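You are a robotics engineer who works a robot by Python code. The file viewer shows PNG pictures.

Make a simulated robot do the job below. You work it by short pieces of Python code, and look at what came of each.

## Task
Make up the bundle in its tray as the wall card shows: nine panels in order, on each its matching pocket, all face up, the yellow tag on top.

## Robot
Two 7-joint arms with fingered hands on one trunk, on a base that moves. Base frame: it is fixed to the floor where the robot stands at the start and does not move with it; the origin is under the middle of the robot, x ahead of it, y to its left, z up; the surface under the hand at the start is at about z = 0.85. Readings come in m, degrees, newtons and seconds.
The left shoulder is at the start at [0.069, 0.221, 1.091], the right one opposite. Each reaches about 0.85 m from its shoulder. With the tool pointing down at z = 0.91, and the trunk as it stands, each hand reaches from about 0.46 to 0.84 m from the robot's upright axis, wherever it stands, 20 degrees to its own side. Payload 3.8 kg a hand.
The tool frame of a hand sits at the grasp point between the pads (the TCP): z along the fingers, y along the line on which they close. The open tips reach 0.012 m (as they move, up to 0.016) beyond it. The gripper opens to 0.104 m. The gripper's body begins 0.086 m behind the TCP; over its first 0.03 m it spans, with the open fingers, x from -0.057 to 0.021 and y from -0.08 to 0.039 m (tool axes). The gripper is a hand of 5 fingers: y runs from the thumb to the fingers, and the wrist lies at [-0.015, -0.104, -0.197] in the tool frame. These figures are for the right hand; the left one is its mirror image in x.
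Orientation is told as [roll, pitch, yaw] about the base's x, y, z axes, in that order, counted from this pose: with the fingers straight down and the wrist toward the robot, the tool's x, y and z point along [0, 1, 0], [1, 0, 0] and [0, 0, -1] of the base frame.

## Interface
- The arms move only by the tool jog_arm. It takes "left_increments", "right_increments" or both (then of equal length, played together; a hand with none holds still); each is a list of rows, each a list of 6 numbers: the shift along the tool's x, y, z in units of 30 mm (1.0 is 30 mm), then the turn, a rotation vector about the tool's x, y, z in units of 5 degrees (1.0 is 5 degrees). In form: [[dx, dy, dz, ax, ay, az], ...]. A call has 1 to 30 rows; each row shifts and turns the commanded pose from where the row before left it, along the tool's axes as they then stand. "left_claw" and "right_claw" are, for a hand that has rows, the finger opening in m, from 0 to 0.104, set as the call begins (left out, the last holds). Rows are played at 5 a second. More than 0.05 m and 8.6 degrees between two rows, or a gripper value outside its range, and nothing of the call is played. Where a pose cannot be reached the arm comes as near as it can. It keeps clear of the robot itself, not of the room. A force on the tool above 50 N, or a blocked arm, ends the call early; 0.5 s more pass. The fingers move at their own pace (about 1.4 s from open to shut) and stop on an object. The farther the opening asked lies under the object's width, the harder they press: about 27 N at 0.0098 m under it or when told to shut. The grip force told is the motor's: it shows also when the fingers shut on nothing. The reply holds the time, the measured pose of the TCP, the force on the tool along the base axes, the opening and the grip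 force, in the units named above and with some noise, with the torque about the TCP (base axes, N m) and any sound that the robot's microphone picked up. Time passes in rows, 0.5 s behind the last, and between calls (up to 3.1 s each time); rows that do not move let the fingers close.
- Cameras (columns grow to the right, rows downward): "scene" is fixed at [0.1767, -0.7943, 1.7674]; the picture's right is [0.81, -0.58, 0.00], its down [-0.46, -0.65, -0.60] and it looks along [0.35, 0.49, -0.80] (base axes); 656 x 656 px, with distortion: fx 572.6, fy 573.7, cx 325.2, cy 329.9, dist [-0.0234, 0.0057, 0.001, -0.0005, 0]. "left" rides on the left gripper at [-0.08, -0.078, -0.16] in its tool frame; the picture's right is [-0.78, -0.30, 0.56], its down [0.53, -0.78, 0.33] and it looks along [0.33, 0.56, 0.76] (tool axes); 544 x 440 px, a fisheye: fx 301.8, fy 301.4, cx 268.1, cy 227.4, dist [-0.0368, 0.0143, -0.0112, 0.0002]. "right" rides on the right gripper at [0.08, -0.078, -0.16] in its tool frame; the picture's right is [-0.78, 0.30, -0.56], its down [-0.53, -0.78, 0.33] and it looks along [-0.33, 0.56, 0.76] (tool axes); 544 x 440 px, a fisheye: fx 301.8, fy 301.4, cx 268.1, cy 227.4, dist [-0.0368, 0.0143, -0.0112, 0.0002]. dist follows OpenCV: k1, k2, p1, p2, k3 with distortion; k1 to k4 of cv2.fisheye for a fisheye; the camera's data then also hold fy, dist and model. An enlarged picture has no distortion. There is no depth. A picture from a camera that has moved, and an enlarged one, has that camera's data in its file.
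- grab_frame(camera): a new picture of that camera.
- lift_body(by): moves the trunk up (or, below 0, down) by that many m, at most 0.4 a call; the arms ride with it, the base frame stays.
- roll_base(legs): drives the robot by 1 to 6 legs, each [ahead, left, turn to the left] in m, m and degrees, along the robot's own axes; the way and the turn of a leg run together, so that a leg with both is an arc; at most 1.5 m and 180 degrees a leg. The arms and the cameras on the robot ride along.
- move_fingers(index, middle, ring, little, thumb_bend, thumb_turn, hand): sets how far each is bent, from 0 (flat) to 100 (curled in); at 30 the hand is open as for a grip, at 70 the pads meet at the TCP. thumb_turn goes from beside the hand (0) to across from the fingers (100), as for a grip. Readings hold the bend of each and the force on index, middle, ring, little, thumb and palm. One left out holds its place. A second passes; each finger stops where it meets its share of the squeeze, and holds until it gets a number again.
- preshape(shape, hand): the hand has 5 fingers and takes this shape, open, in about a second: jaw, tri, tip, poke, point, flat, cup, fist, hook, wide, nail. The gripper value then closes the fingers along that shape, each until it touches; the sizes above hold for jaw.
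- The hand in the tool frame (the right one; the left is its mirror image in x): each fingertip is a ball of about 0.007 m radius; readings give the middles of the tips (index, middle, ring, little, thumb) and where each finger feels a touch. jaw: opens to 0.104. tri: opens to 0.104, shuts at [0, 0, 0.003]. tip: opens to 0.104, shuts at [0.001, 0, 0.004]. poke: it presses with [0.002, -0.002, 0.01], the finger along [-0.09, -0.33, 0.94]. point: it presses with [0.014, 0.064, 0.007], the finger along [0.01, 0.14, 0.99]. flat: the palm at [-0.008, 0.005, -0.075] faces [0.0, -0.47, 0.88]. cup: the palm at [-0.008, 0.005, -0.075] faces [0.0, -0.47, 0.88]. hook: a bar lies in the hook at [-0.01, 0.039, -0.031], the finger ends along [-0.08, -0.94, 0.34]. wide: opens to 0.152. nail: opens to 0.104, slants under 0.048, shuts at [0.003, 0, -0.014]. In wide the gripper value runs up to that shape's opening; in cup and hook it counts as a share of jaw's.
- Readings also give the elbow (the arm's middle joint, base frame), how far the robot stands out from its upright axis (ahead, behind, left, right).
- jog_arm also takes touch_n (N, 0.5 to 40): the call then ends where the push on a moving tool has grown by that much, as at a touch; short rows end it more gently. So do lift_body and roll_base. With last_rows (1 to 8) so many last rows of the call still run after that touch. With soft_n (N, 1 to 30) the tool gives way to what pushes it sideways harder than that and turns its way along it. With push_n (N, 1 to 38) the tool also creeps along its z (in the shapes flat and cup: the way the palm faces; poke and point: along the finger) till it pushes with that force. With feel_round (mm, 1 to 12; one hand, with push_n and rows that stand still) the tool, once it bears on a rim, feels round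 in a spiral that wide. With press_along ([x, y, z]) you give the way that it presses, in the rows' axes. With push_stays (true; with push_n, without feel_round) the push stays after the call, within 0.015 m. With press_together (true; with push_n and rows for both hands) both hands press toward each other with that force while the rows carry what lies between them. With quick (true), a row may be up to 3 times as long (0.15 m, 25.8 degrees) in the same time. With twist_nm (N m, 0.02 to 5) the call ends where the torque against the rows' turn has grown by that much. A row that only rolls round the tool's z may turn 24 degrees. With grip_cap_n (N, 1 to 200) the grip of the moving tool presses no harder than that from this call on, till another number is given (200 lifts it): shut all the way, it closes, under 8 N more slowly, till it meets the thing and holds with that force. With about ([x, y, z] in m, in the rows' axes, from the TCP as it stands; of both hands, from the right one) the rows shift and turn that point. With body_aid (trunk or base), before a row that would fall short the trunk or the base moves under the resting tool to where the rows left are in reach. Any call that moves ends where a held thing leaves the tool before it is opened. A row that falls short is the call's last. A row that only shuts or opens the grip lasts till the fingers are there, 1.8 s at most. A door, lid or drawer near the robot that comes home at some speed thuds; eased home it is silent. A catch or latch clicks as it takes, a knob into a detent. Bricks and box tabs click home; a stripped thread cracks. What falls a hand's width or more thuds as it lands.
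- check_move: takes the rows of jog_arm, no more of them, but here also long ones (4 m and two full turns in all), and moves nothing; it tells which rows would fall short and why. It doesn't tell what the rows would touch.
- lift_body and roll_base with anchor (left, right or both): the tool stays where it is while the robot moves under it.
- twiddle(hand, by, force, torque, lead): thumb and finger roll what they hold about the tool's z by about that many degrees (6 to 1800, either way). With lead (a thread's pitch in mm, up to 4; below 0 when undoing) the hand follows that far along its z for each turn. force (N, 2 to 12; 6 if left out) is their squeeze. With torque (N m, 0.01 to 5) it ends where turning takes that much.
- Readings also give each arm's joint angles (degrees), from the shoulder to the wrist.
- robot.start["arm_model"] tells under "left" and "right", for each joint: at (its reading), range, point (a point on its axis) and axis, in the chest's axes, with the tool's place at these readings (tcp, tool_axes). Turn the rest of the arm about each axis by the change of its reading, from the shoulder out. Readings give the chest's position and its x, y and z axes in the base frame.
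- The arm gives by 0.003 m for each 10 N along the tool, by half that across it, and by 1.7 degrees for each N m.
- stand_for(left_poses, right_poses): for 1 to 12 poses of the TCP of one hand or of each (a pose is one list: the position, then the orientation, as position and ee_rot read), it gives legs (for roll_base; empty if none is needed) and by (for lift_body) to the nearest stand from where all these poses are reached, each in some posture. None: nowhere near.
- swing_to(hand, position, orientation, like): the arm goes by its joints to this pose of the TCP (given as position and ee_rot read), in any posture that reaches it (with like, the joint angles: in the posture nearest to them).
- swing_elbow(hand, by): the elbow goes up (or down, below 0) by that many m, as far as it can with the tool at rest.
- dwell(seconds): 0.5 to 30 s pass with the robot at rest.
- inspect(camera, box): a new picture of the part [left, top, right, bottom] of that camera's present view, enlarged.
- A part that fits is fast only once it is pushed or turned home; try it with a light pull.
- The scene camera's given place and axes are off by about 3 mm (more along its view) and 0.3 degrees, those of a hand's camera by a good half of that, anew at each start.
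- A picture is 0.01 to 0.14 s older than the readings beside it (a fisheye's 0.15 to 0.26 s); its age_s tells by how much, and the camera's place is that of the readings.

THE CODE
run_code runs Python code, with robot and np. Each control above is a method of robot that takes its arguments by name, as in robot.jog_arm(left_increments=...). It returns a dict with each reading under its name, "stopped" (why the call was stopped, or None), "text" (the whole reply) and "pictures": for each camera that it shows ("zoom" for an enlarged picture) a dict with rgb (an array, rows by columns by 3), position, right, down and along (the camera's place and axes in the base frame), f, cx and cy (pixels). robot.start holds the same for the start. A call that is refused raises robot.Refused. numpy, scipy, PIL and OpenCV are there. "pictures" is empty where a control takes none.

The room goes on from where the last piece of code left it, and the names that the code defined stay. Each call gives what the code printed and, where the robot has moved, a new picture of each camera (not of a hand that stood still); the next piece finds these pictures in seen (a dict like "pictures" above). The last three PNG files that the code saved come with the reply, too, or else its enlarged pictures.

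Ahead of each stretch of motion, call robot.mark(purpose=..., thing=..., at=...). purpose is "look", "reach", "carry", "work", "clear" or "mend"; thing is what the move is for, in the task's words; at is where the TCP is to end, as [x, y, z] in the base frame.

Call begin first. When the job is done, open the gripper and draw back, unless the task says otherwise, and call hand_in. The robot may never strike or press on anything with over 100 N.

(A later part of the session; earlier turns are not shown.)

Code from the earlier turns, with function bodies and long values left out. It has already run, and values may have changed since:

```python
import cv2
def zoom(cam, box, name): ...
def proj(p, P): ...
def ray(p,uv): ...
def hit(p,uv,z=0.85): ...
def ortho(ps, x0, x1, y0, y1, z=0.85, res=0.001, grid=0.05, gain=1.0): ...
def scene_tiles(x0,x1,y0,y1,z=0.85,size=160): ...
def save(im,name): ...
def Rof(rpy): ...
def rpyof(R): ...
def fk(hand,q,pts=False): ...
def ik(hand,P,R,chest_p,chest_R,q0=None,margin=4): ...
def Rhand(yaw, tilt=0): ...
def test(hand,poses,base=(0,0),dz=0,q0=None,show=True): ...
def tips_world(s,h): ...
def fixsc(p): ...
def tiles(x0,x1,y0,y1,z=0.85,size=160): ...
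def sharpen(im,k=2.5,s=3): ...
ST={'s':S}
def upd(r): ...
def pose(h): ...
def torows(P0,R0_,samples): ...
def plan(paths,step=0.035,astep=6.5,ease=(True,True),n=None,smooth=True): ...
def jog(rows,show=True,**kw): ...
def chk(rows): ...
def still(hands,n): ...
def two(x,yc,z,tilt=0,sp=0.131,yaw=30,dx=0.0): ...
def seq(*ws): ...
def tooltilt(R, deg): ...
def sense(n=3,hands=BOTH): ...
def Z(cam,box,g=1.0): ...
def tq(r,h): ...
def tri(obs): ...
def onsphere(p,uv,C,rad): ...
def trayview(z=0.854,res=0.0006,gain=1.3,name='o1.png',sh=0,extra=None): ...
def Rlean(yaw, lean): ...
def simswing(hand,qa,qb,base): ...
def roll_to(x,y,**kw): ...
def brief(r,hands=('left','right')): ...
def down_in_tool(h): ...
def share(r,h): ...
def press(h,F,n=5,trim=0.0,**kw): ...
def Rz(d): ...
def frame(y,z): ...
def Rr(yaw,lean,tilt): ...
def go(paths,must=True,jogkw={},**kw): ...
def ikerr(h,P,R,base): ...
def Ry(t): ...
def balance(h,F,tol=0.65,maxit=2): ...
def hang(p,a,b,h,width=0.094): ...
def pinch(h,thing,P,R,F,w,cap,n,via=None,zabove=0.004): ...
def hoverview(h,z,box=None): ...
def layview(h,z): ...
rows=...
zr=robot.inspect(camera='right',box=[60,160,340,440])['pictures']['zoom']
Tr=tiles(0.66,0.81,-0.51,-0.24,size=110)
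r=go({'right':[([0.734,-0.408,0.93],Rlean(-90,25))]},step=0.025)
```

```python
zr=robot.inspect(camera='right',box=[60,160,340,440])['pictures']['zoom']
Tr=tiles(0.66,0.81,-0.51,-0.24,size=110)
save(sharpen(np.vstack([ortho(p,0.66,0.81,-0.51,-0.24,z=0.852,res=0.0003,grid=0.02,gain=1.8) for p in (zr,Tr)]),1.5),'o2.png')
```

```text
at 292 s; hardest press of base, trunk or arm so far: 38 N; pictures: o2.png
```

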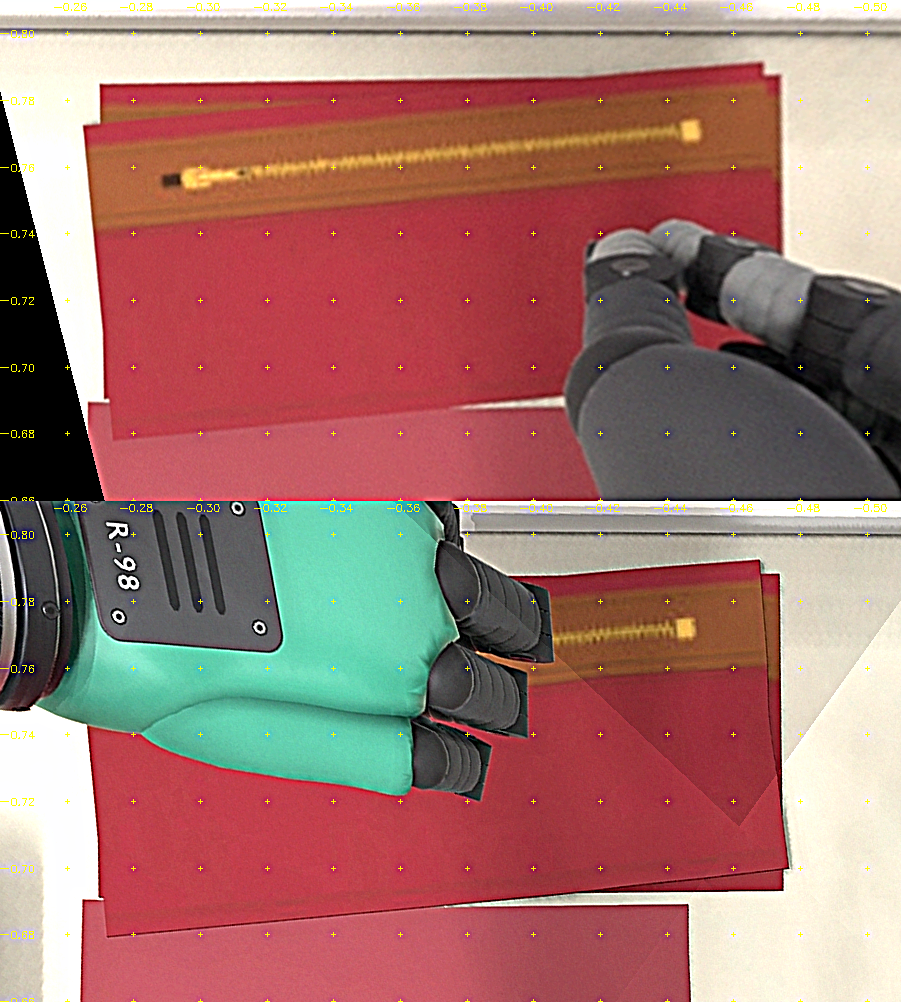

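```python
def pinch(h,thing,P,R,F,w,cap,n,via=None,zabove=0.004,purpose='reach'):
    P=np.array(P,float)
    robot.mark(purpose=purpose,thing=thing,at=[float(v) for v in P])
    wp=(via or [])+[(P+[0,0,0.028],R),(P+[0,0,zabove],R)]
    kw={'grip_cap_n':cap}
    if abs(ST['s'][h+'_gripper_width']-w)>0.0045: kw[h+'_claw']=w
    go({h:wp},step=0.032 if 'right_claw' not in kw and 'left_claw' not in kw or via else 0.016,astep=7.5,jogkw=kw)
    balance(h,F)
    robot.mark(purpose='work',thing=thing,at=[float(v) for v in P])
    press(h,F,n=n,**{h+'_claw':0.0},grip_cap_n=cap)
pinch('right','red pocket 4',[0.742,-0.428,0.8615],tooltilt(Rlean(-85,25),-0.1),3,0.05,6,11,purpose='mend')
save(np.hstack([Z('right',[110,160,390,440],1.8),cv2.resize(Z('scene',[385,295,505,415],1.7),(544,544))]),'o1.png')
```

```text
t 293.6 stopped: None base [-0.0166, -0.0867, 0.1]
  right [0.7397, -0.4293, 0.8666] [24.8, 0.0, -85.3] F [0.9, 0.3, 0.4] mF None w 0.0491 g 0.0
t 294.9 stopped: None base [-0.0166, -0.0867, 0.1]
  right [0.7421, -0.4289, 0.8624] [25.1, 0.0, -85.2] F [0.4, 0.1, 3.1] mF [-0.03, 0.06, 1.8] w 0.0501 g 0.0
   {'right_touch': [None, None, None, None, [-0.0054, -0.0359, 0.0111]]}
     right Fz 3.1 tau -0.070 index-thumb -2.1 N  tilt 0.00  tips [0.0001, 0.0323, 0.0037] [0.0005, -0.0325, 0.0029]
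t 295.9 stopped: None base [-0.0166, -0.0867, 0.1]
  right [0.7421, -0.4285, 0.8625] [25.1, 0.0, -85.2] F [0.3, -0.5, 2.6] mF [0.04, -0.12, 3.21] w 0.0505 g 0.0
   {'right_touch': [None, None, None, None, [-0.0048, -0.0362, 0.0109]]}
     right Fz 2.6 tau -0.012 index-thumb -0.4 N  tilt 0.00  tips [0.0001, 0.0323, 0.0037] [0.0005, -0.0325, 0.0029]
t 298.7 stopped: None base [-0.0166, -0.0868, 0.1]
  right [0.741, -0.4274, 0.8634] [25.1, 0.0, -85.3] F [-0.4, 0.0, 4.0] mF [-0.06, -0.08, 3.55] w 0.0 g 6.4
     right Fz 4.0 tau -0.030 index-thumb -2.0 N  tilt 0.00  tips [0.0016, 0.0041, 0.0043] [-0.0002, -0.0113, 0.0039]
at 299 s; hardest press of base, trunk or arm so far: 38 N; pictures: scene, right, o1.png
```

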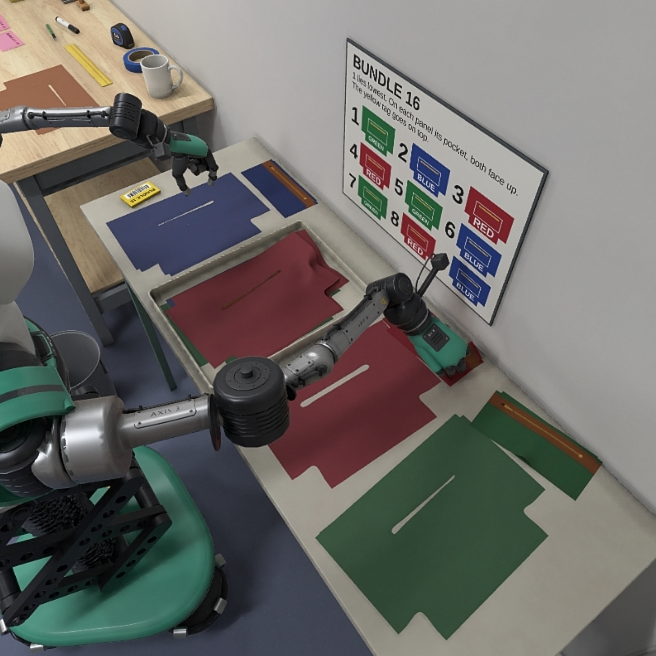

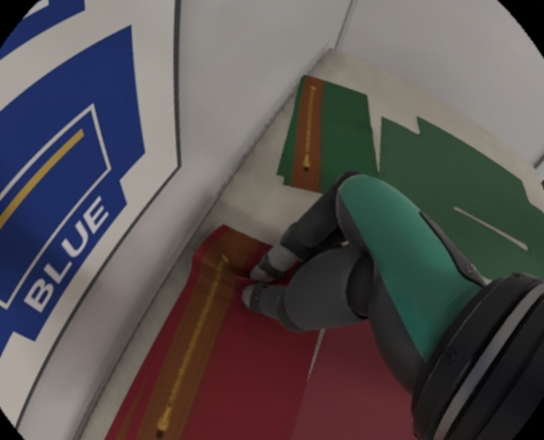

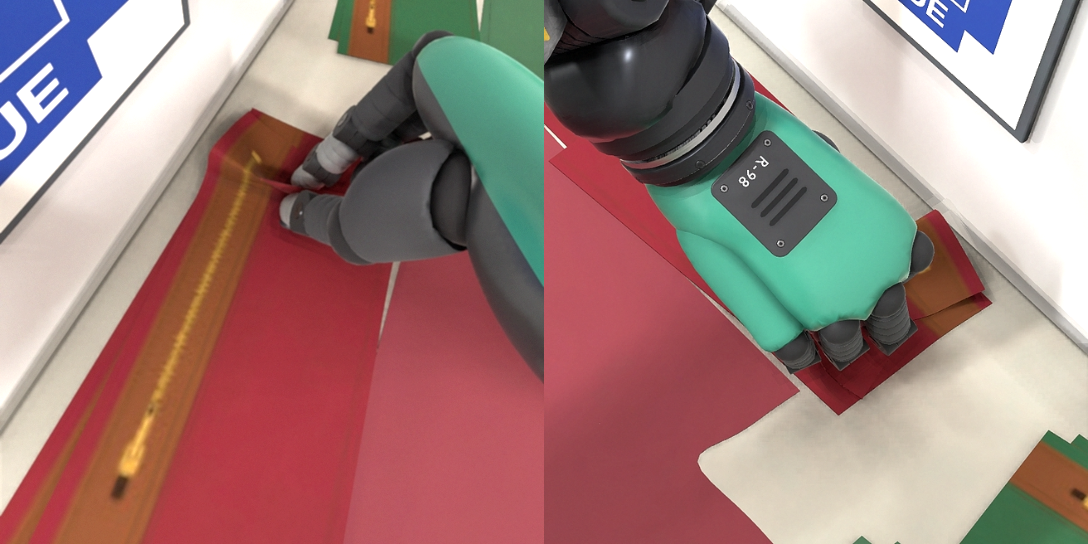

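```python
def pockview(h):
    zr=robot.inspect(camera=h,box=[60,160,340,440] if h=='right' else [204,160,484,440])['pictures']['zoom']
    zs=fixsc(robot.inspect(camera='scene',box=[140,170,340,370])['pictures']['zoom'])
    save(np.hstack([sharpen(np.clip(zr['rgb']*(2.0 if h=='right' else 1.6),0,255).astype(np.uint8),1),cv2.resize(np.clip(zs['rgb']*1.7,0,255).astype(np.uint8),(544,544))]),'o1.png')
    return zr,zs
robot.mark(purpose='carry',thing='red pocket 4',at=[0.575,-0.072,0.90])
r=go({'right':[([0.736,-0.41,0.93],Rlean(-85,25)),([0.71,-0.36,1.01],Rlean(-80,25)),([0.65,-0.28,1.07],Rz(25)@Rlean(-90,24)),([0.53,-0.15,1.08],Rz(56)@Rlean(-90,23)),([0.44,-0.068,1.05],Ry(3)@Rz(78)@Rlean(-90,22))]},step=0.035,astep=7)
share(r,'right')
zr,zs=pockview('right')
```

```text
t 303.0 stopped: None base [-0.0166, -0.0867, 0.1]
  right [0.4386, -0.0702, 1.0507] [22.5, -3.0, -11.7] F [-0.2, 0.2, -0.2] mF None w 0.0 g 6.3
     right Fz -0.2 tau -0.006 index-thumb -1.0 N  tilt -3.00  tips [0.0016, 0.0041, 0.0043] [0.0, -0.0093, 0.0059]
at 303 s; hardest press of base, trunk or arm so far: 38 N; pictures: scene, right, o1.png
```

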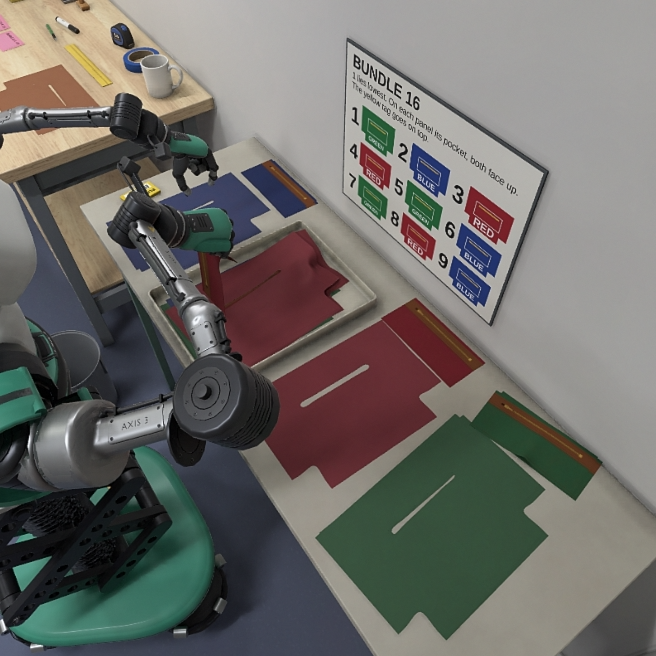

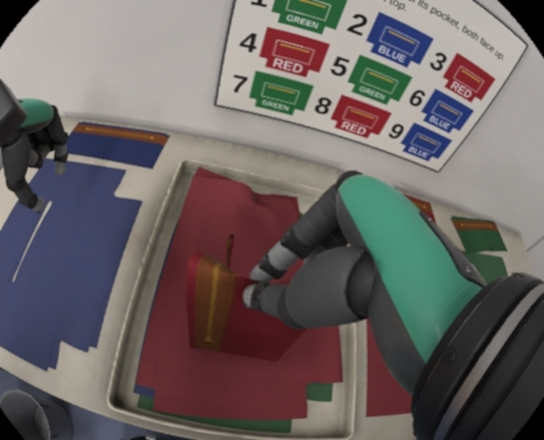

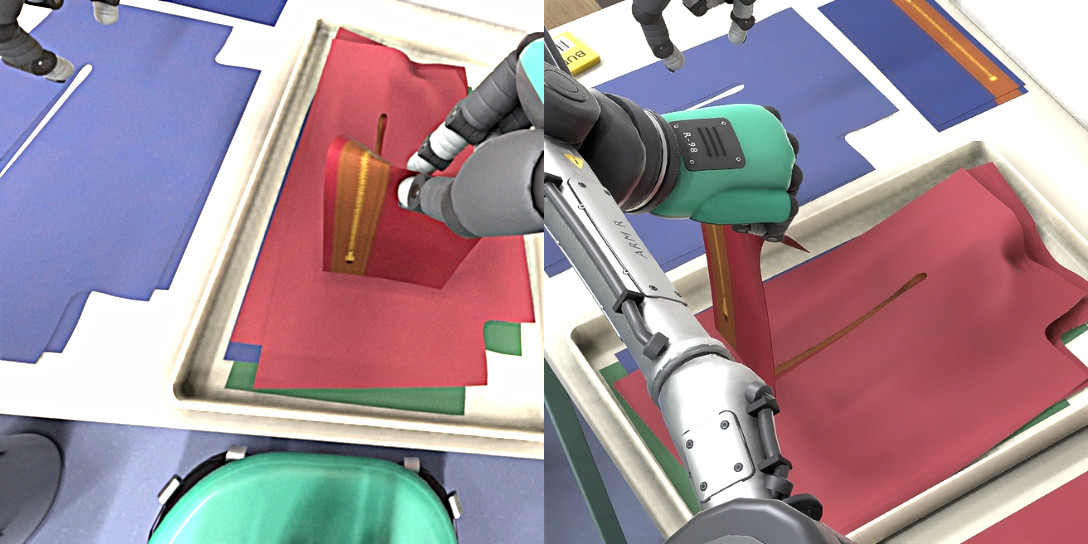

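```python
off,ang=hang(zr,(323,271),(442,289),'right')
C=pose('right')[0]
for a in ((323,271),(442,289)): print(np.round(onsphere(zr,a,C,0.152)-C,3))
```

```text
left [ 0.412 -0.026  0.907] right [ 0.412 -0.12   0.907] mid-rel [-0.027 -0.003 -0.144] len 0.146 turned -0.3
[-0.027  0.044 -0.143]
[-0.027 -0.049 -0.141]
at 303 s; hardest press of base, trunk or arm so far: 38 N; pictures: none, as the robot has not moved
```

```python
Rq=Rz(82)@Rlean(-90,22)
r=go({'right':[([0.44,-0.077,1.011],Ry(3)@Rq),([0.488,-0.075,0.99],Rq),([0.54,-0.072,0.945],Rq),([0.565,-0.070,0.902],Rq)]},step=0.024)
Tg=tiles(0.55,0.82,-0.79,-0.49,size=110)
save(sharpen(ortho(Tg,0.55,0.82,-0.79,-0.49,z=0.852,res=0.0004,grid=0.02,gain=1.6),1.5),'o2.png')
robot.mark(purpose='clear',thing='red pocket 4',at=[0.61,-0.60,0.935])
rows=plan({'right':[([0.572,-0.074,0.93],Rq),([0.59,-0.3,0.98],Rlean(0,10)),([0.615,-0.61,0.93],Rhand(6.5))]},step=0.043,astep=7.5)
rows['right']=[[0.]*6]*3+rows['right']; print(chk(rows)[:200])
r=jog(rows,right_claw=0.055); print(r['right_joint angles'],r['right_elbow'])
T=trayview(z=0.87,gain=1.4)
print(chk(plan({'right':[([0.632,-0.627,0.86],Rhand(6.5))]}))[:200])
```

```text
t 306.9 stopped: None base [-0.0166, -0.0867, 0.1]
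  right [0.5672, -0.0691, 0.8999] [22.0, -0.1, -8.0] F [0.1, -0.2, -0.6] mF None w 0.0 g 6.2
every row is in reach
right fingertips at the last pose, as now bent (base frame): [[0.616, -0.608, 0.924], [0.611, -0.62, 0.987], [0.611, -0.636, 0.993], [0.611, -0.648, 0.998], [0.602, -0.611, 0.924
t 312.1 stopped: None base [-0.0166, -0.0867, 0.1]
  right [0.6128, -0.6122, 0.9284] [0.1, 0.1, 6.6] F [-0.5, 0.6, 0.4] mF None w 0.0557 g 0.0
[110.8, 67.5, -98.3, 60.1, 103.1, -56.3, -16.8] [0.1888, -0.5701, 1.1151]
every row is in reach
right fingertips at the last pose, as now bent (base frame): [[0.666, -0.621, 0.855], [0.629, -0.634, 0.906], [0.628, -0.651, 0.914], [0.628, -0.662, 0.921], [0.596, -0.629, 0.85
at 312 s; hardest press of base, trunk or arm so far: 38 N; pictures: scene, right, o2.png, o1.png
```

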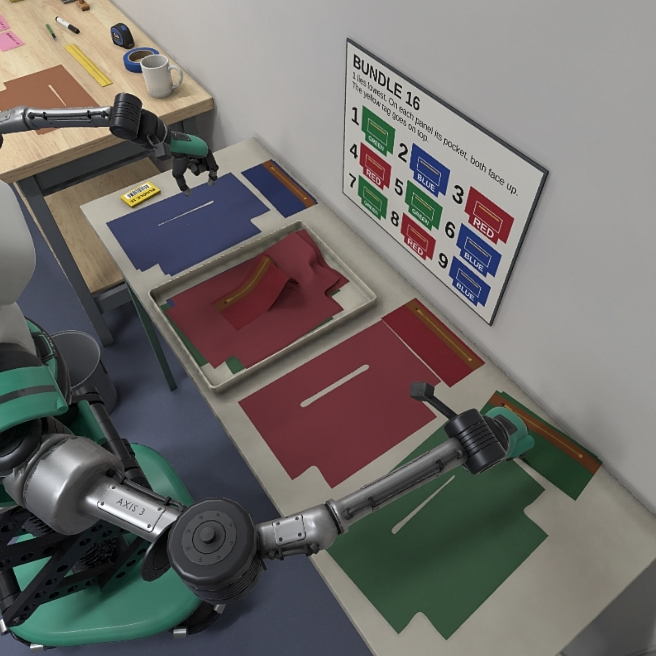

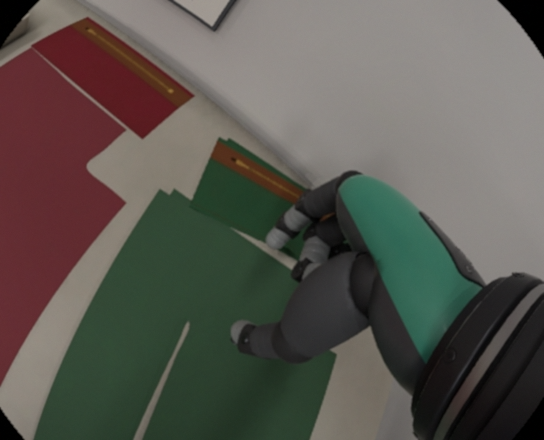

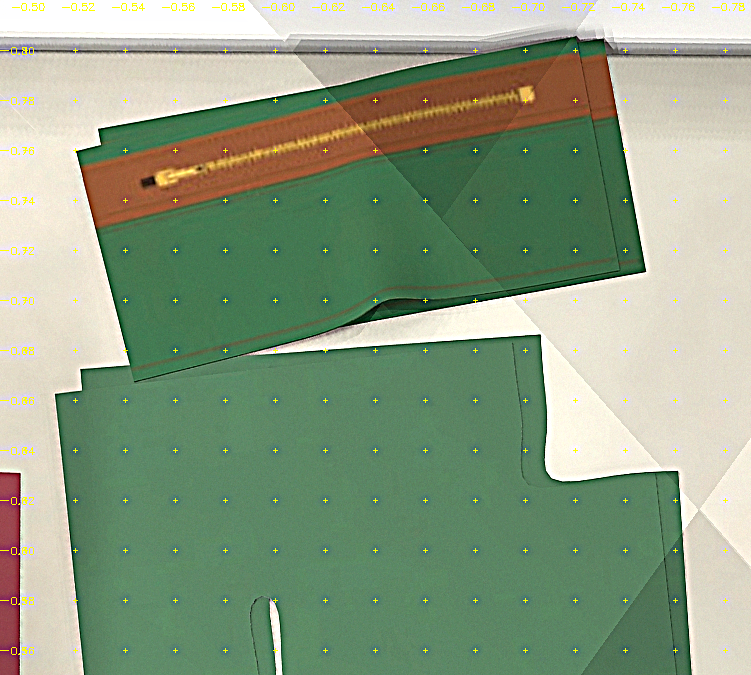

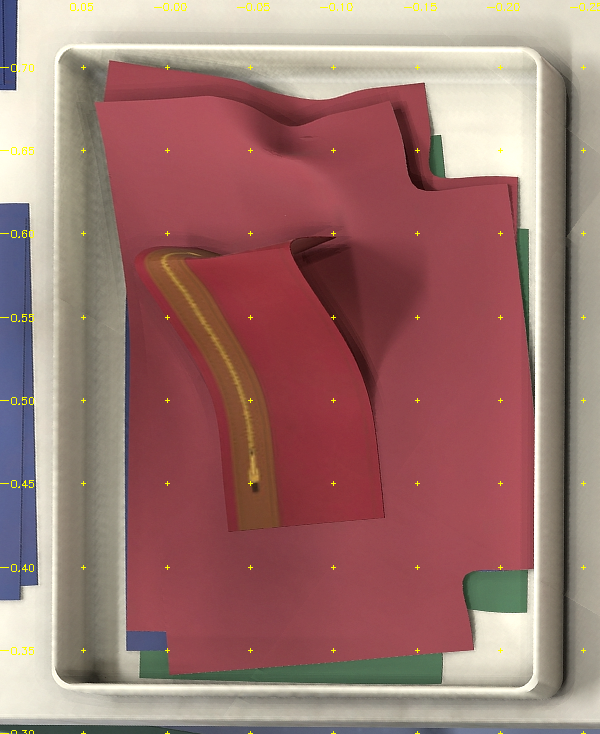

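```python
import inspect as _i
r=robot.grab_frame(camera='scene')
print(r['text'][:600])
```

```text
taken
at 312 s; hardest press of base, trunk or arm so far: 38 N; pictures: none, as the robot has not moved
```

```python
T=trayview(z=0.866,gain=1.4,name='o1.png')
a=Z('scene',[190,210,330,350],1.6)
b=Z('left',[244,60,544,360],1.5)
print(a.shape,b.shape)
save(np.hstack([cv2.resize(a,(700,700)),cv2.resize(b,(700,700))]),'o2.png')
zr=robot.inspect(camera='right',box=[100,60,444,404])['pictures']['zoom']
save(np.hstack([np.clip(zr['rgb']*1.8,0,255).astype(np.uint8),ortho(zr,0.5,0.5+0.0006*543.5,-0.80,-0.47,z=0.854,res=0.0006,gain=1.8,grid=0.02)[:544]]),'o3.png')
print(ST['s']['text'][:1500])
```

```text
(656, 656, 3) (544, 544, 3)
t: 312.1
left_position: [0.5283, 0.1737, 0.9806]
left_ee_rot: [0.0, 0.0, 0.3]
left_contact_force: [-1.2, 1.2, -0.6]
left_wrist_torque: [-0.02, -0.03, 0.01]
left_gripper_width: 0.0392
left_grasp_force: 0.2
left_shape: tip
left_bend: [54.0, 93.0, 95.0, 97.0, 54.0, 100.0]
left_finger forces: [0.0, 0.0, 0.1, 0.0, 0.0, 0.0]
left_fingertips: [[-0.0002, 0.0264, 0.0046], [0.0075, -0.0038, -0.0484], [0.0249, -0.0066, -0.0556], [0.0365, -0.0081, -0.0621], [-0.0003, -0.0272, 0.003]]
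left_joint angles: [120.0, 69.4, -96.8, 114.3, 73.3, -71.0, 48.2]
left_elbow: [0.1721, 0.3972, 1.1344]
right_position: [0.6128, -0.6122, 0.9284]
right_ee_rot: [0.1, 0.1, 6.6]
right_contact_force: [-0.5, 0.6, 0.4]
right_wrist_torque: [0.0, 0.05, 0.01]
right_gripper_width: 0.0557
right_grasp_force: 0.0
right_shape: tip
right_bend: [48.0, 93.0, 95.0, 96.0, 48.0, 100.0]
right_finger forces: [0.0, 0.0, 0.0, 0.1, 0.1, 0.1]
right_fingertips: [[-0.0002, 0.0349, 0.0044], [-0.0086, -0.0045, -0.0476], [-0.025, -0.0077, -0.055], [-0.0362, -0.0084, -0.0624], [-0.0009, -0.0359, 0.0032]]
right_joint angles: [110.8, 67.5, -98.3, 60.1, 103.1, -56.3, -16.8]
right_elbow: [0.1888, -0.5701, 1.1151]
right joints allow a turn about the tool's z of: [110.0, -30.0]
trunk travel left (down, up): [-0.18, 0.277]
robot x, y, heading: [-0.0166, -0.0867, 0.1]
stands out: [0.682, 0.387, 0.553, 0.598]
chest position: [0.0112, -0.0892, 1.104]
chest axes: [[0.9796, 0.0038, -0.2008], [-0.0039, 1.0, 0.0002], [0.2008, 0.0006, 0.9796]]
hardest pr
at 312 s; hardest press of base, trunk or arm so far: 38 N; pictures: o1.png, o2.png, o3.png
```

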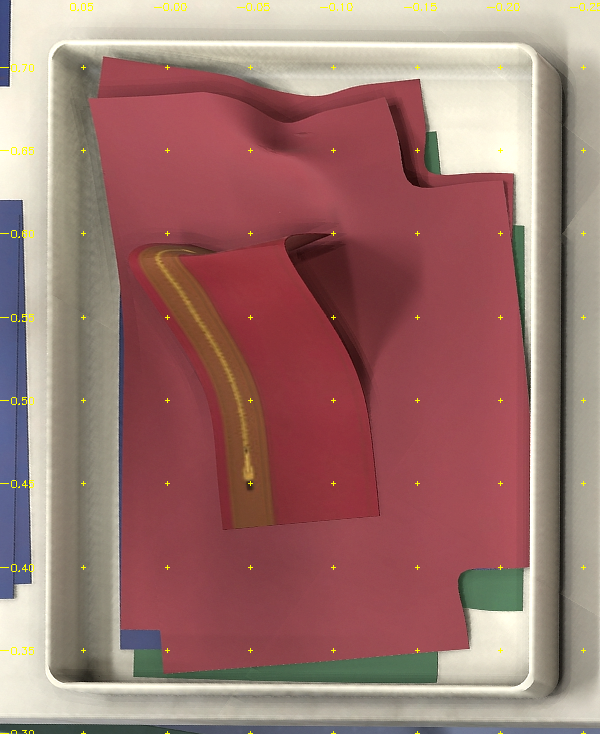

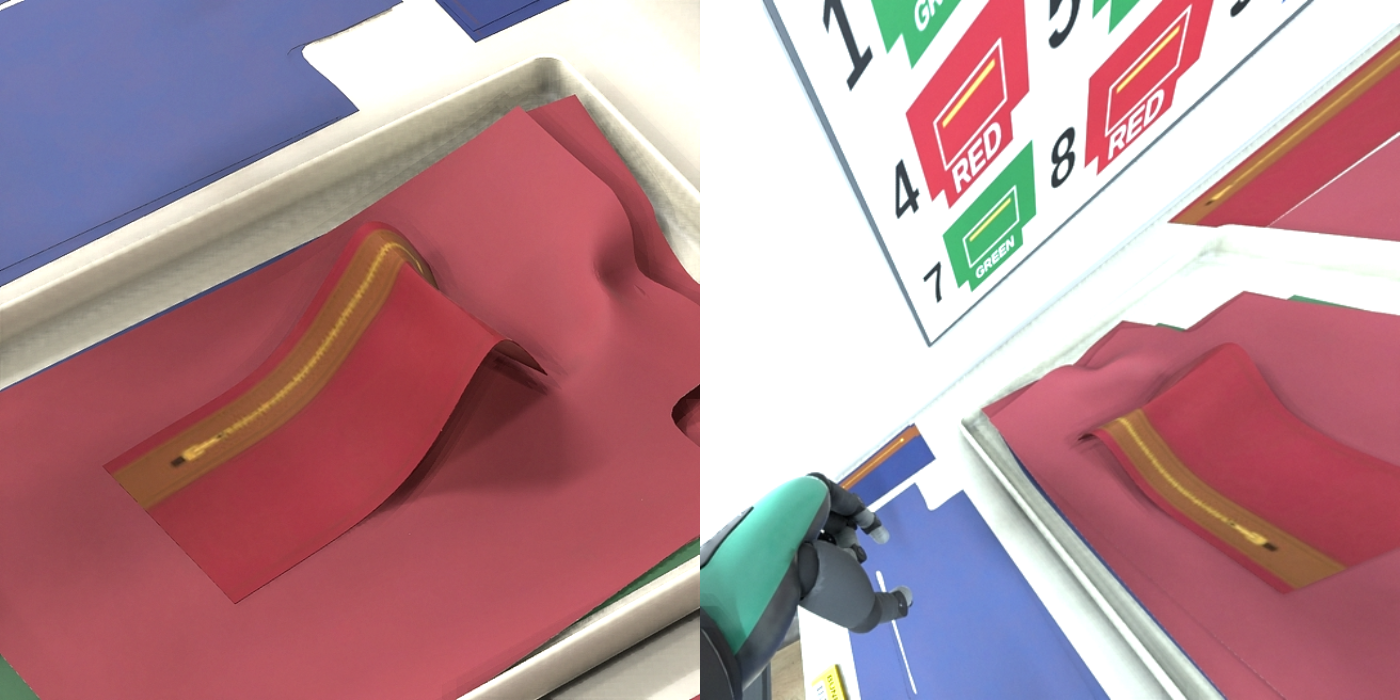

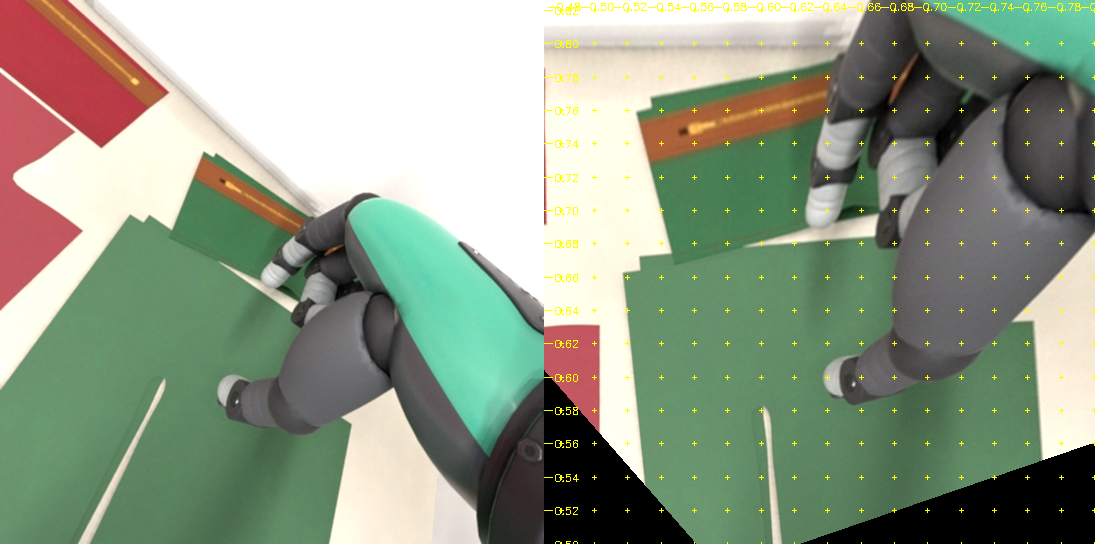

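```python
zs=fixsc(robot.inspect(camera='scene',box=[240,240,320,320])['pictures']['zoom'])
zl=robot.inspect(camera='left',box=[380,180,520,320])['pictures']['zoom']
A=sharpen(np.clip(zs['rgb']*1.8,0,255).astype(np.uint8),1); B=sharpen(np.clip(zl['rgb']*1.4,0,255).astype(np.uint8),1)
save(A,'o1.png'); save(B,'o2.png')
print(A.shape,B.shape, zl['position'])
```

```text
(656, 656, 3) (544, 544, 3) [0.4498 0.0926 1.142 ]
at 312 s; hardest press of base, trunk or arm so far: 38 N; pictures: o1.png, o2.png
```

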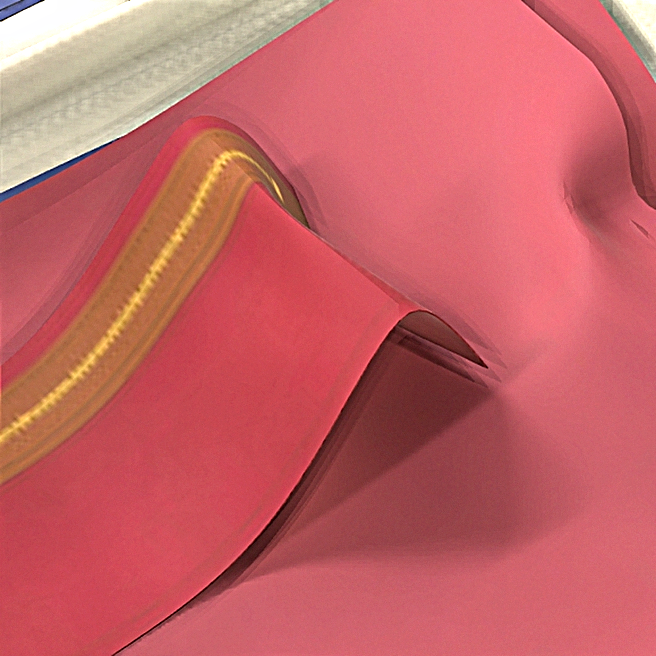

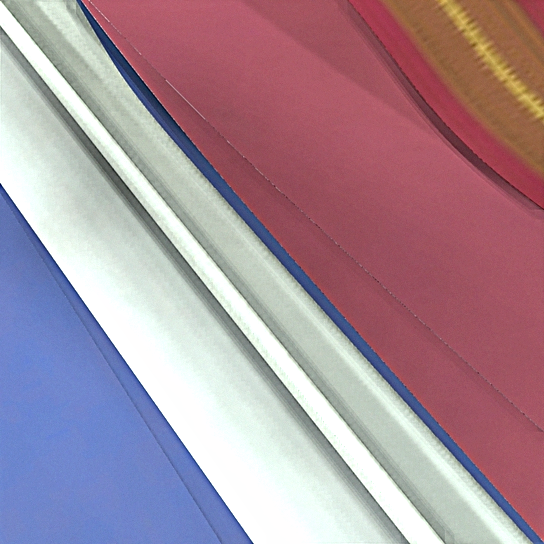

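```python
zl=robot.inspect(camera='left',box=[385,170,525,310])['pictures']['zoom']
zl=robot.inspect(camera='left',box=[385,190,515,320])['pictures']['zoom']
full=robot.grab_frame(camera='left')['pictures']['left']
save(full['rgb'],'o1.png')
print(np.round(proj(full,[0.58,-0.06,0.90])), np.round(proj(full,[0.597,-0.10,0.87])))
u,v=proj(full,[0.575,-0.06,0.895])
zl=robot.inspect(camera='left',box=[int(u-50),int(v-50),int(u+50),int(v+50)])['pictures']['zoom']
save(sharpen(np.clip(zl['rgb']*1.4,0,255).astype(np.uint8),1),'o2.png')
```

```text
[497. 119.] [508. 110.]
Traceback (most recent call last):
  File "code116", line 7, in <module>
    zl=robot.inspect(camera='left',box=[int(u-50),int(v-50),int(u+50),int(v+50)])['pictures']['zoom']
       ~~~~~~~~~~~~~^^^^^^^^^^^^^^^^^^^^^^^^^^^^^^^^^^^^^^^^^^^^^^^^^^^^^^^^^^^^^
Refused: 550 is not a number from 0 to 544
at 312 s; hardest press of base, trunk or arm so far: 38 N; pictures: o1.png
```

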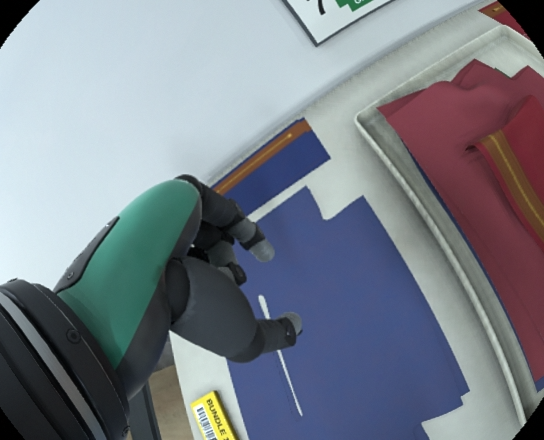

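```python
zl=robot.inspect(camera='left',box=[444,80,544,180])['pictures']['zoom']
save(sharpen(np.clip(zl['rgb']*1.5,0,255).astype(np.uint8),1),'o2.png')
print(np.round(hit(zs,(487,367),0.868),3), np.round(hit(zs,(487,367),0.875),3))
for z in [0.89,0.90,0.91,0.92]:
    print(z,np.round(hit(zs,(412,311),z),3), np.round(hit(zs,(200,117),z),3), np.round(proj(zl,hit(zs,(412,311),z))), np.round(proj(zl,hit(zs,(200,117),z))))
```

```text
[ 0.599 -0.1    0.868] [ 0.596 -0.105  0.875]
0.89 [ 0.584 -0.09   0.89 ] [0.576 0.    0.89 ] [283. 250.] [ 45. 415.]
0.9 [ 0.579 -0.098  0.9  ] [ 0.572 -0.009  0.9  ] [334. 217.] [ 78. 394.]
0.91 [ 0.575 -0.106  0.91 ] [ 0.567 -0.018  0.91 ] [391. 179.] [115. 370.]
0.92 [ 0.57  -0.114  0.92 ] [ 0.563 -0.027  0.92 ] [457. 136.] [157. 343.]
at 312 s; hardest press of base, trunk or arm so far: 38 N; pictures: o2.png
```

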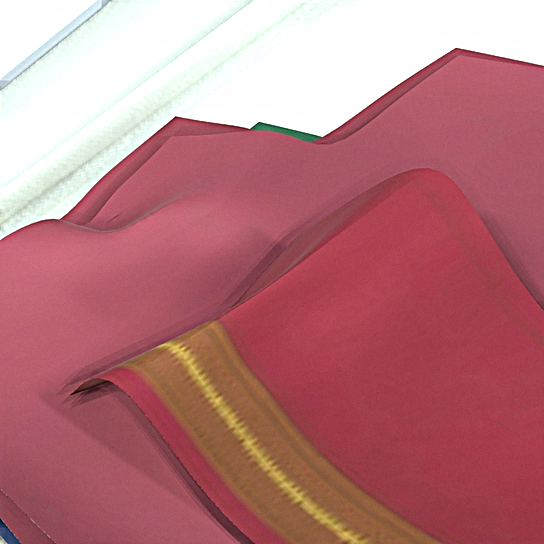

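```python
print(np.round(tri([(zs,(412,311)),(zl,(412,169))])[0],3), np.round(tri([(zs,(200,117)),(zl,(103,376))])[0],3))
for z in [0.87,0.875,0.88,0.885]: print(z,np.round(hit(zl,(70,395),z),3))
for yaw,lean in [(-85.5,0),(-85.5,10),(-85.5,-10)]:
    R=Rlean(yaw,abs(lean)) if lean>=0 else Rof([0,0,yaw])@np.linalg.inv(np.linalg.inv(Rof([0,0,yaw]))@Rlean(yaw,abs(lean)))
    rows=plan({'left':[((0.565,0.04,0.975),Rhand(-55)),((0.582,-0.062,0.94),R),((0.566,-0.062,0.885),R)]},astep=7.5)
    print(yaw,lean,len(rows['left']),chk(rows)[:200])
```

```text
[ 0.573 -0.108  0.913] [ 0.569 -0.015  0.907]
0.87 [ 0.589 -0.019  0.87 ]
0.875 [ 0.586 -0.017  0.875]
0.88 [ 0.583 -0.015  0.88 ]
0.885 [ 0.581 -0.013  0.885]
-85.5 0 16 every row is in reach
left fingertips at the last pose, as now bent (base frame): [[0.568, -0.09, 0.88], [0.573, -0.059, 0.932], [0.59, -0.054, 0.939], [0.601, -0.053, 0.946], [0.564, -0.035, 0.881]]
-85.5 10 16 every row is in reach
left fingertips at the last pose, as now bent (base frame): [[0.569, -0.09, 0.881], [0.565, -0.059, 0.933], [0.58, -0.055, 0.943], [0.59, -0.053, 0.952], [0.564, -0.035, 0.882]]
-85.5 -10 16 every row is in reach
left fingertips at the last pose, as now bent (base frame): [[0.567, -0.09, 0.88], [0.582, -0.058, 0.93], [0.599, -0.054, 0.934], [0.611, -0.052, 0.939], [0.563, -0.035, 0.881]]
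at 312 s; hardest press of base, trunk or arm so far: 38 N; pictures: scene
```

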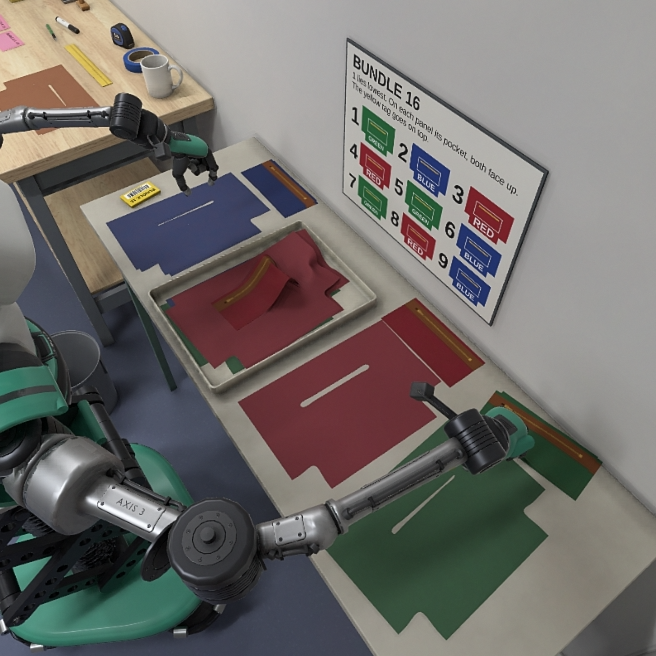

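```python
robot.mark(purpose='mend',thing='raised end of the red pocket 4',at=[0.561,-0.062,0.88])
R=Rlean(-86,5)
go({'left':[((0.57,0.04,0.975),Rhand(-55)),((0.586,-0.061,0.942),R)]},astep=7.5,ease=(True,False))
go({'left':[((0.582,-0.061,0.921),R),((0.572,-0.061,0.909),R),((0.563,-0.062,0.897),R),((0.561,-0.062,0.889),R)]},step=0.011,ease=(False,True))
a=Z('scene',[220,220,340,340],1.8); save(a,'o1.png')
```

```text
t 315.2 stopped: None base [-0.0166, -0.0868, 0.1]
  left [0.585, -0.0608, 0.9384] [4.8, 0.1, -85.9] F [0.5, -0.6, -0.8] mF None w 0.0392 g 0.0
t 317.1 stopped: None base [-0.0166, -0.0867, 0.1]
  left [0.5629, -0.0625, 0.8919] [5.2, -0.4, -86.0] F [-0.6, 0.4, 0.1] mF None w 0.0392 g 0.0
at 317 s; hardest press of base, trunk or arm so far: 38 N; pictures: scene, left, o1.png
```

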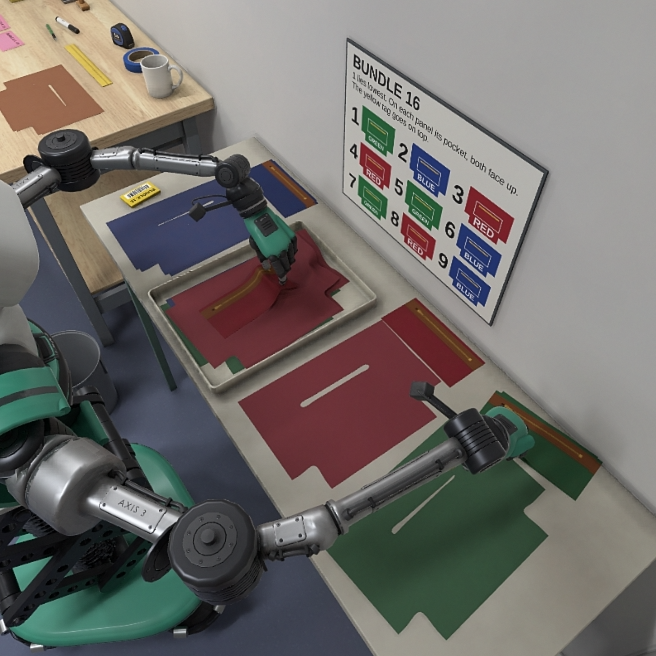

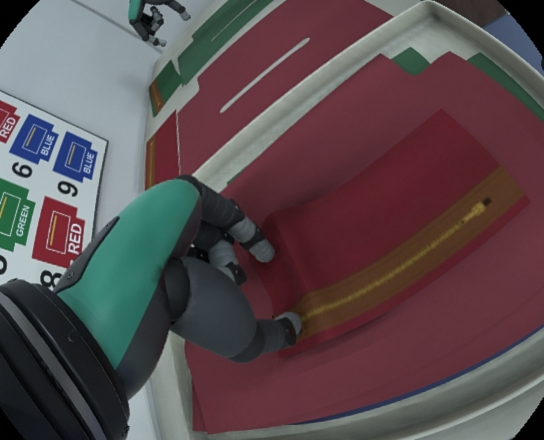

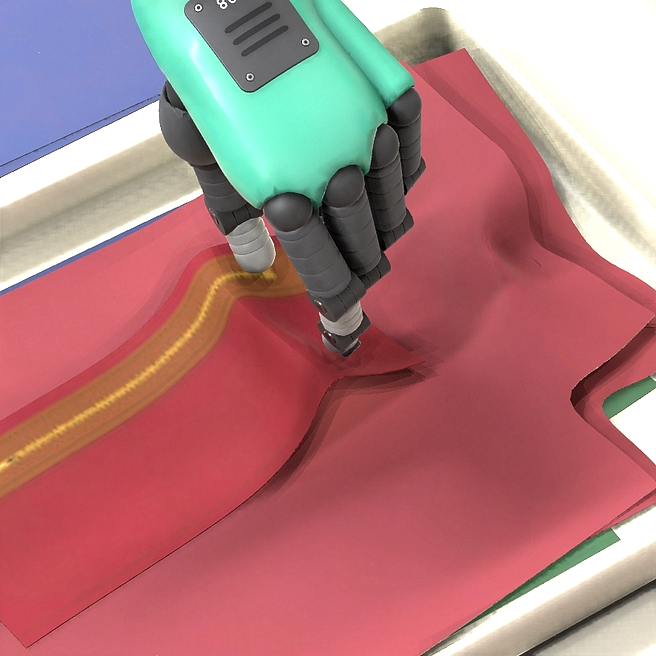

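```python
go({'left':[((0.561,-0.062,0.912),R),((0.549,-0.063,0.914),R),((0.549,-0.063,0.895),R),((0.554,-0.063,0.878),R)]},step=0.013)
press('left',2.5,n=6)
a=Z('scene',[220,220,340,340],1.8); save(a,'o1.png')
```

```text
t 319.1 stopped: None base [-0.0166, -0.0867, 0.1]
  left [0.5548, -0.0628, 0.8767] [5.1, 0.3, -86.1] F [0.3, 0.2, -0.1] mF None w 0.0392 g 0.1
t 320.7 stopped: None base [-0.0166, -0.0867, 0.1]
  left [0.5534, -0.0628, 0.8724] [5.1, 0.3, -86.1] F [0.7, 0.1, 0.0] mF [-0.03, -0.07, 0.07] w 0.0392 g 0.1
     left Fz 0.0 tau -0.020 index-thumb -0.7 N  tilt 0.30  tips [-0.0002, 0.0264, 0.0046] [-0.0003, -0.0272, 0.003]
at 321 s; hardest press of base, trunk or arm so far: 38 N; pictures: scene, left, o1.png
```

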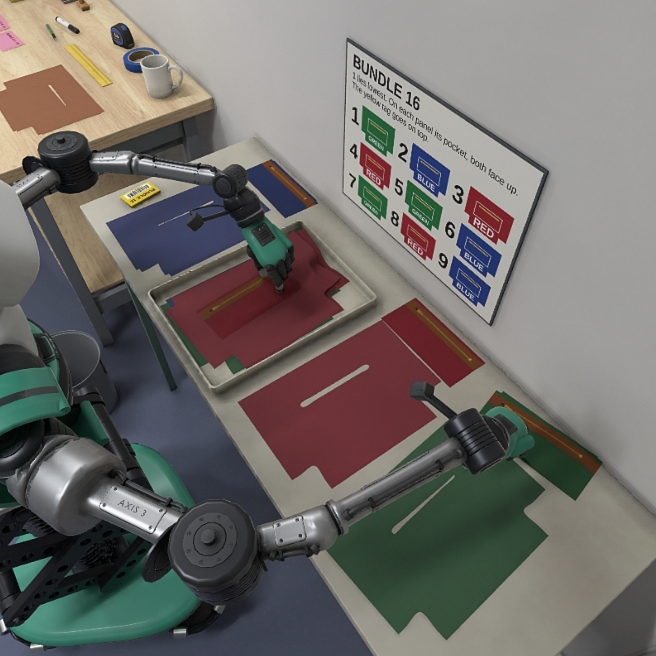

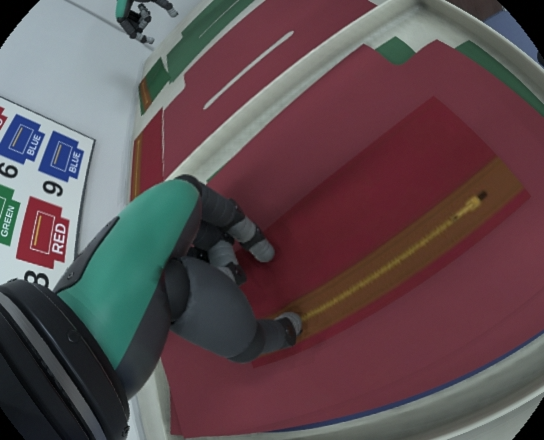

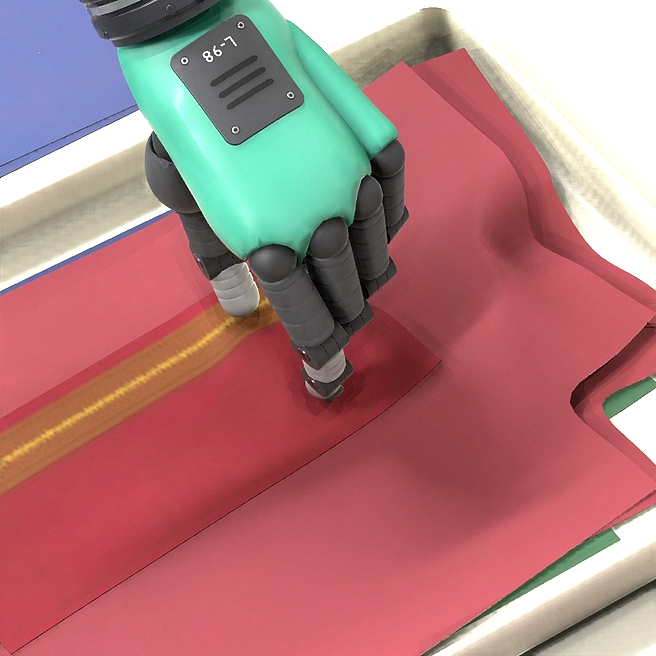

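```python
robot.mark(purpose='clear',thing='red pocket 4',at=[0.58,0.19,0.98])
go({'left':[((0.554,-0.06,0.915),R),((0.56,0.02,0.965),Rhand(-55)),((0.58,0.19,0.98),Rhand(0))]},astep=7.5)
zr=robot.inspect(camera='right',box=[150,130,330,310])['pictures']['zoom']
A=ortho(zr,0.60,0.60+0.0003*400,-0.72,-0.49,z=0.853,res=0.0003,gain=2.2,grid=0.02)
save(sharpen(A,1),'o2.png')
a=Z('scene',[190,210,330,350],1.8); save(a,'o1.png')
```

```text
t 324.5 stopped: None base [-0.0166, -0.0867, 0.1]
  left [0.5797, 0.1882, 0.9794] [-0.1, 0.2, -0.3] F [0.0, -0.2, -0.5] mF None w 0.0392 g 0.2
at 325 s; hardest press of base, trunk or arm so far: 38 N; pictures: scene, left, o2.png, o1.png
```

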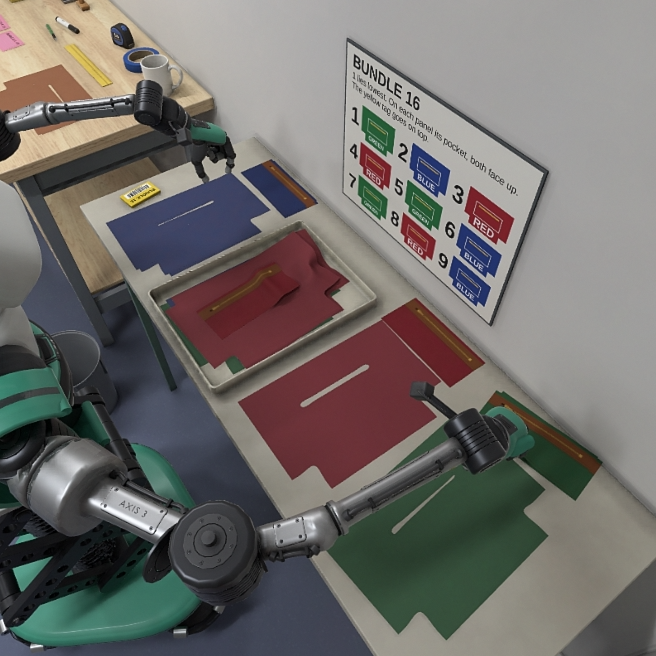

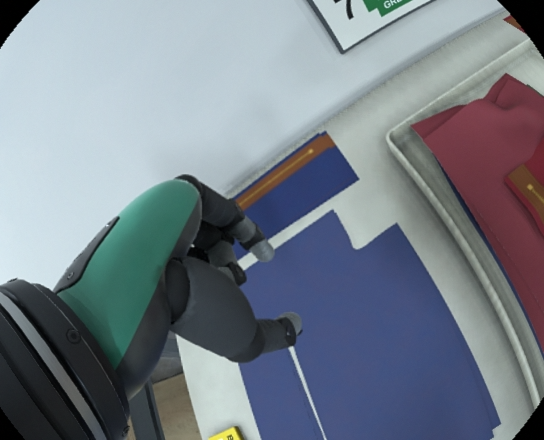

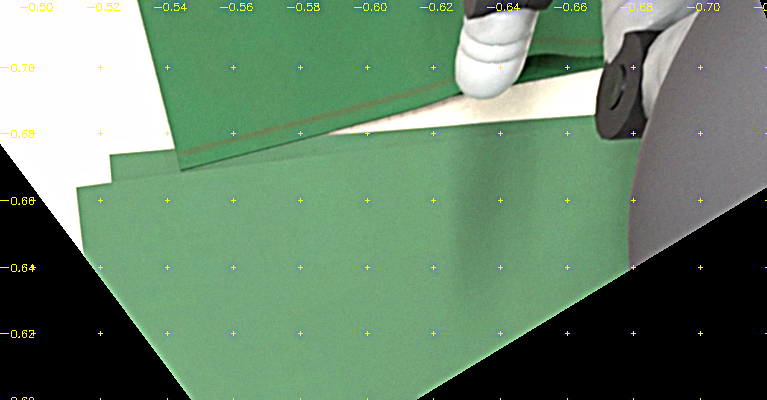

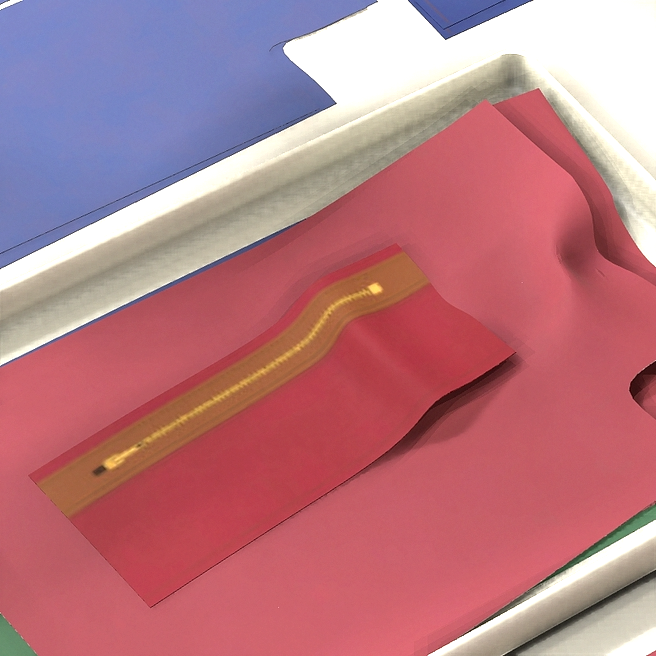

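```python
Rg=tooltilt(Rhand(6.5),0.35)
pinch('right','green panel 5',(0.631,-0.627,0.862),Rg,4.5,0.055,7,11)
a=Z('right',[190,190,350,350],2.0); save(sharpen(a,1),'o1.png')
```

```text
t 326.0 stopped: None base [-0.0166, -0.0867, 0.1]
  right [0.6308, -0.6243, 0.8647] [0.2, 0.2, 6.6] F [0.5, 0.5, 1.0] mF None w 0.0557 g 0.1
t 327.4 stopped: None base [-0.0166, -0.0867, 0.1]
  right [0.6307, -0.6236, 0.862] [0.1, 0.2, 6.6] F [-0.7, -0.2, 4.4] mF [-0.21, -0.1, 2.95] w 0.0552 g 0.0
     right Fz 4.4 tau -0.066 index-thumb -1.8 N  tilt 0.20  tips [-0.0006, 0.0345, 0.0034] [-0.001, -0.0353, 0.0034]
t 330.2 stopped: None base [-0.0166, -0.0867, 0.1]
  right [0.6315, -0.6237, 0.8626] [0.2, 0.1, 6.5] F [-0.6, 0.9, 5.2] mF [-0.5, -0.02, 4.81] w 0.0009 g 6.9
     right Fz 5.2 tau -0.002 index-thumb 4.3 N  tilt 0.10  tips [0.0025, 0.001, 0.003] [0.0012, -0.0152, 0.0026]
at 330 s; hardest press of base, trunk or arm so far: 38 N; pictures: scene, right, o1.png
```

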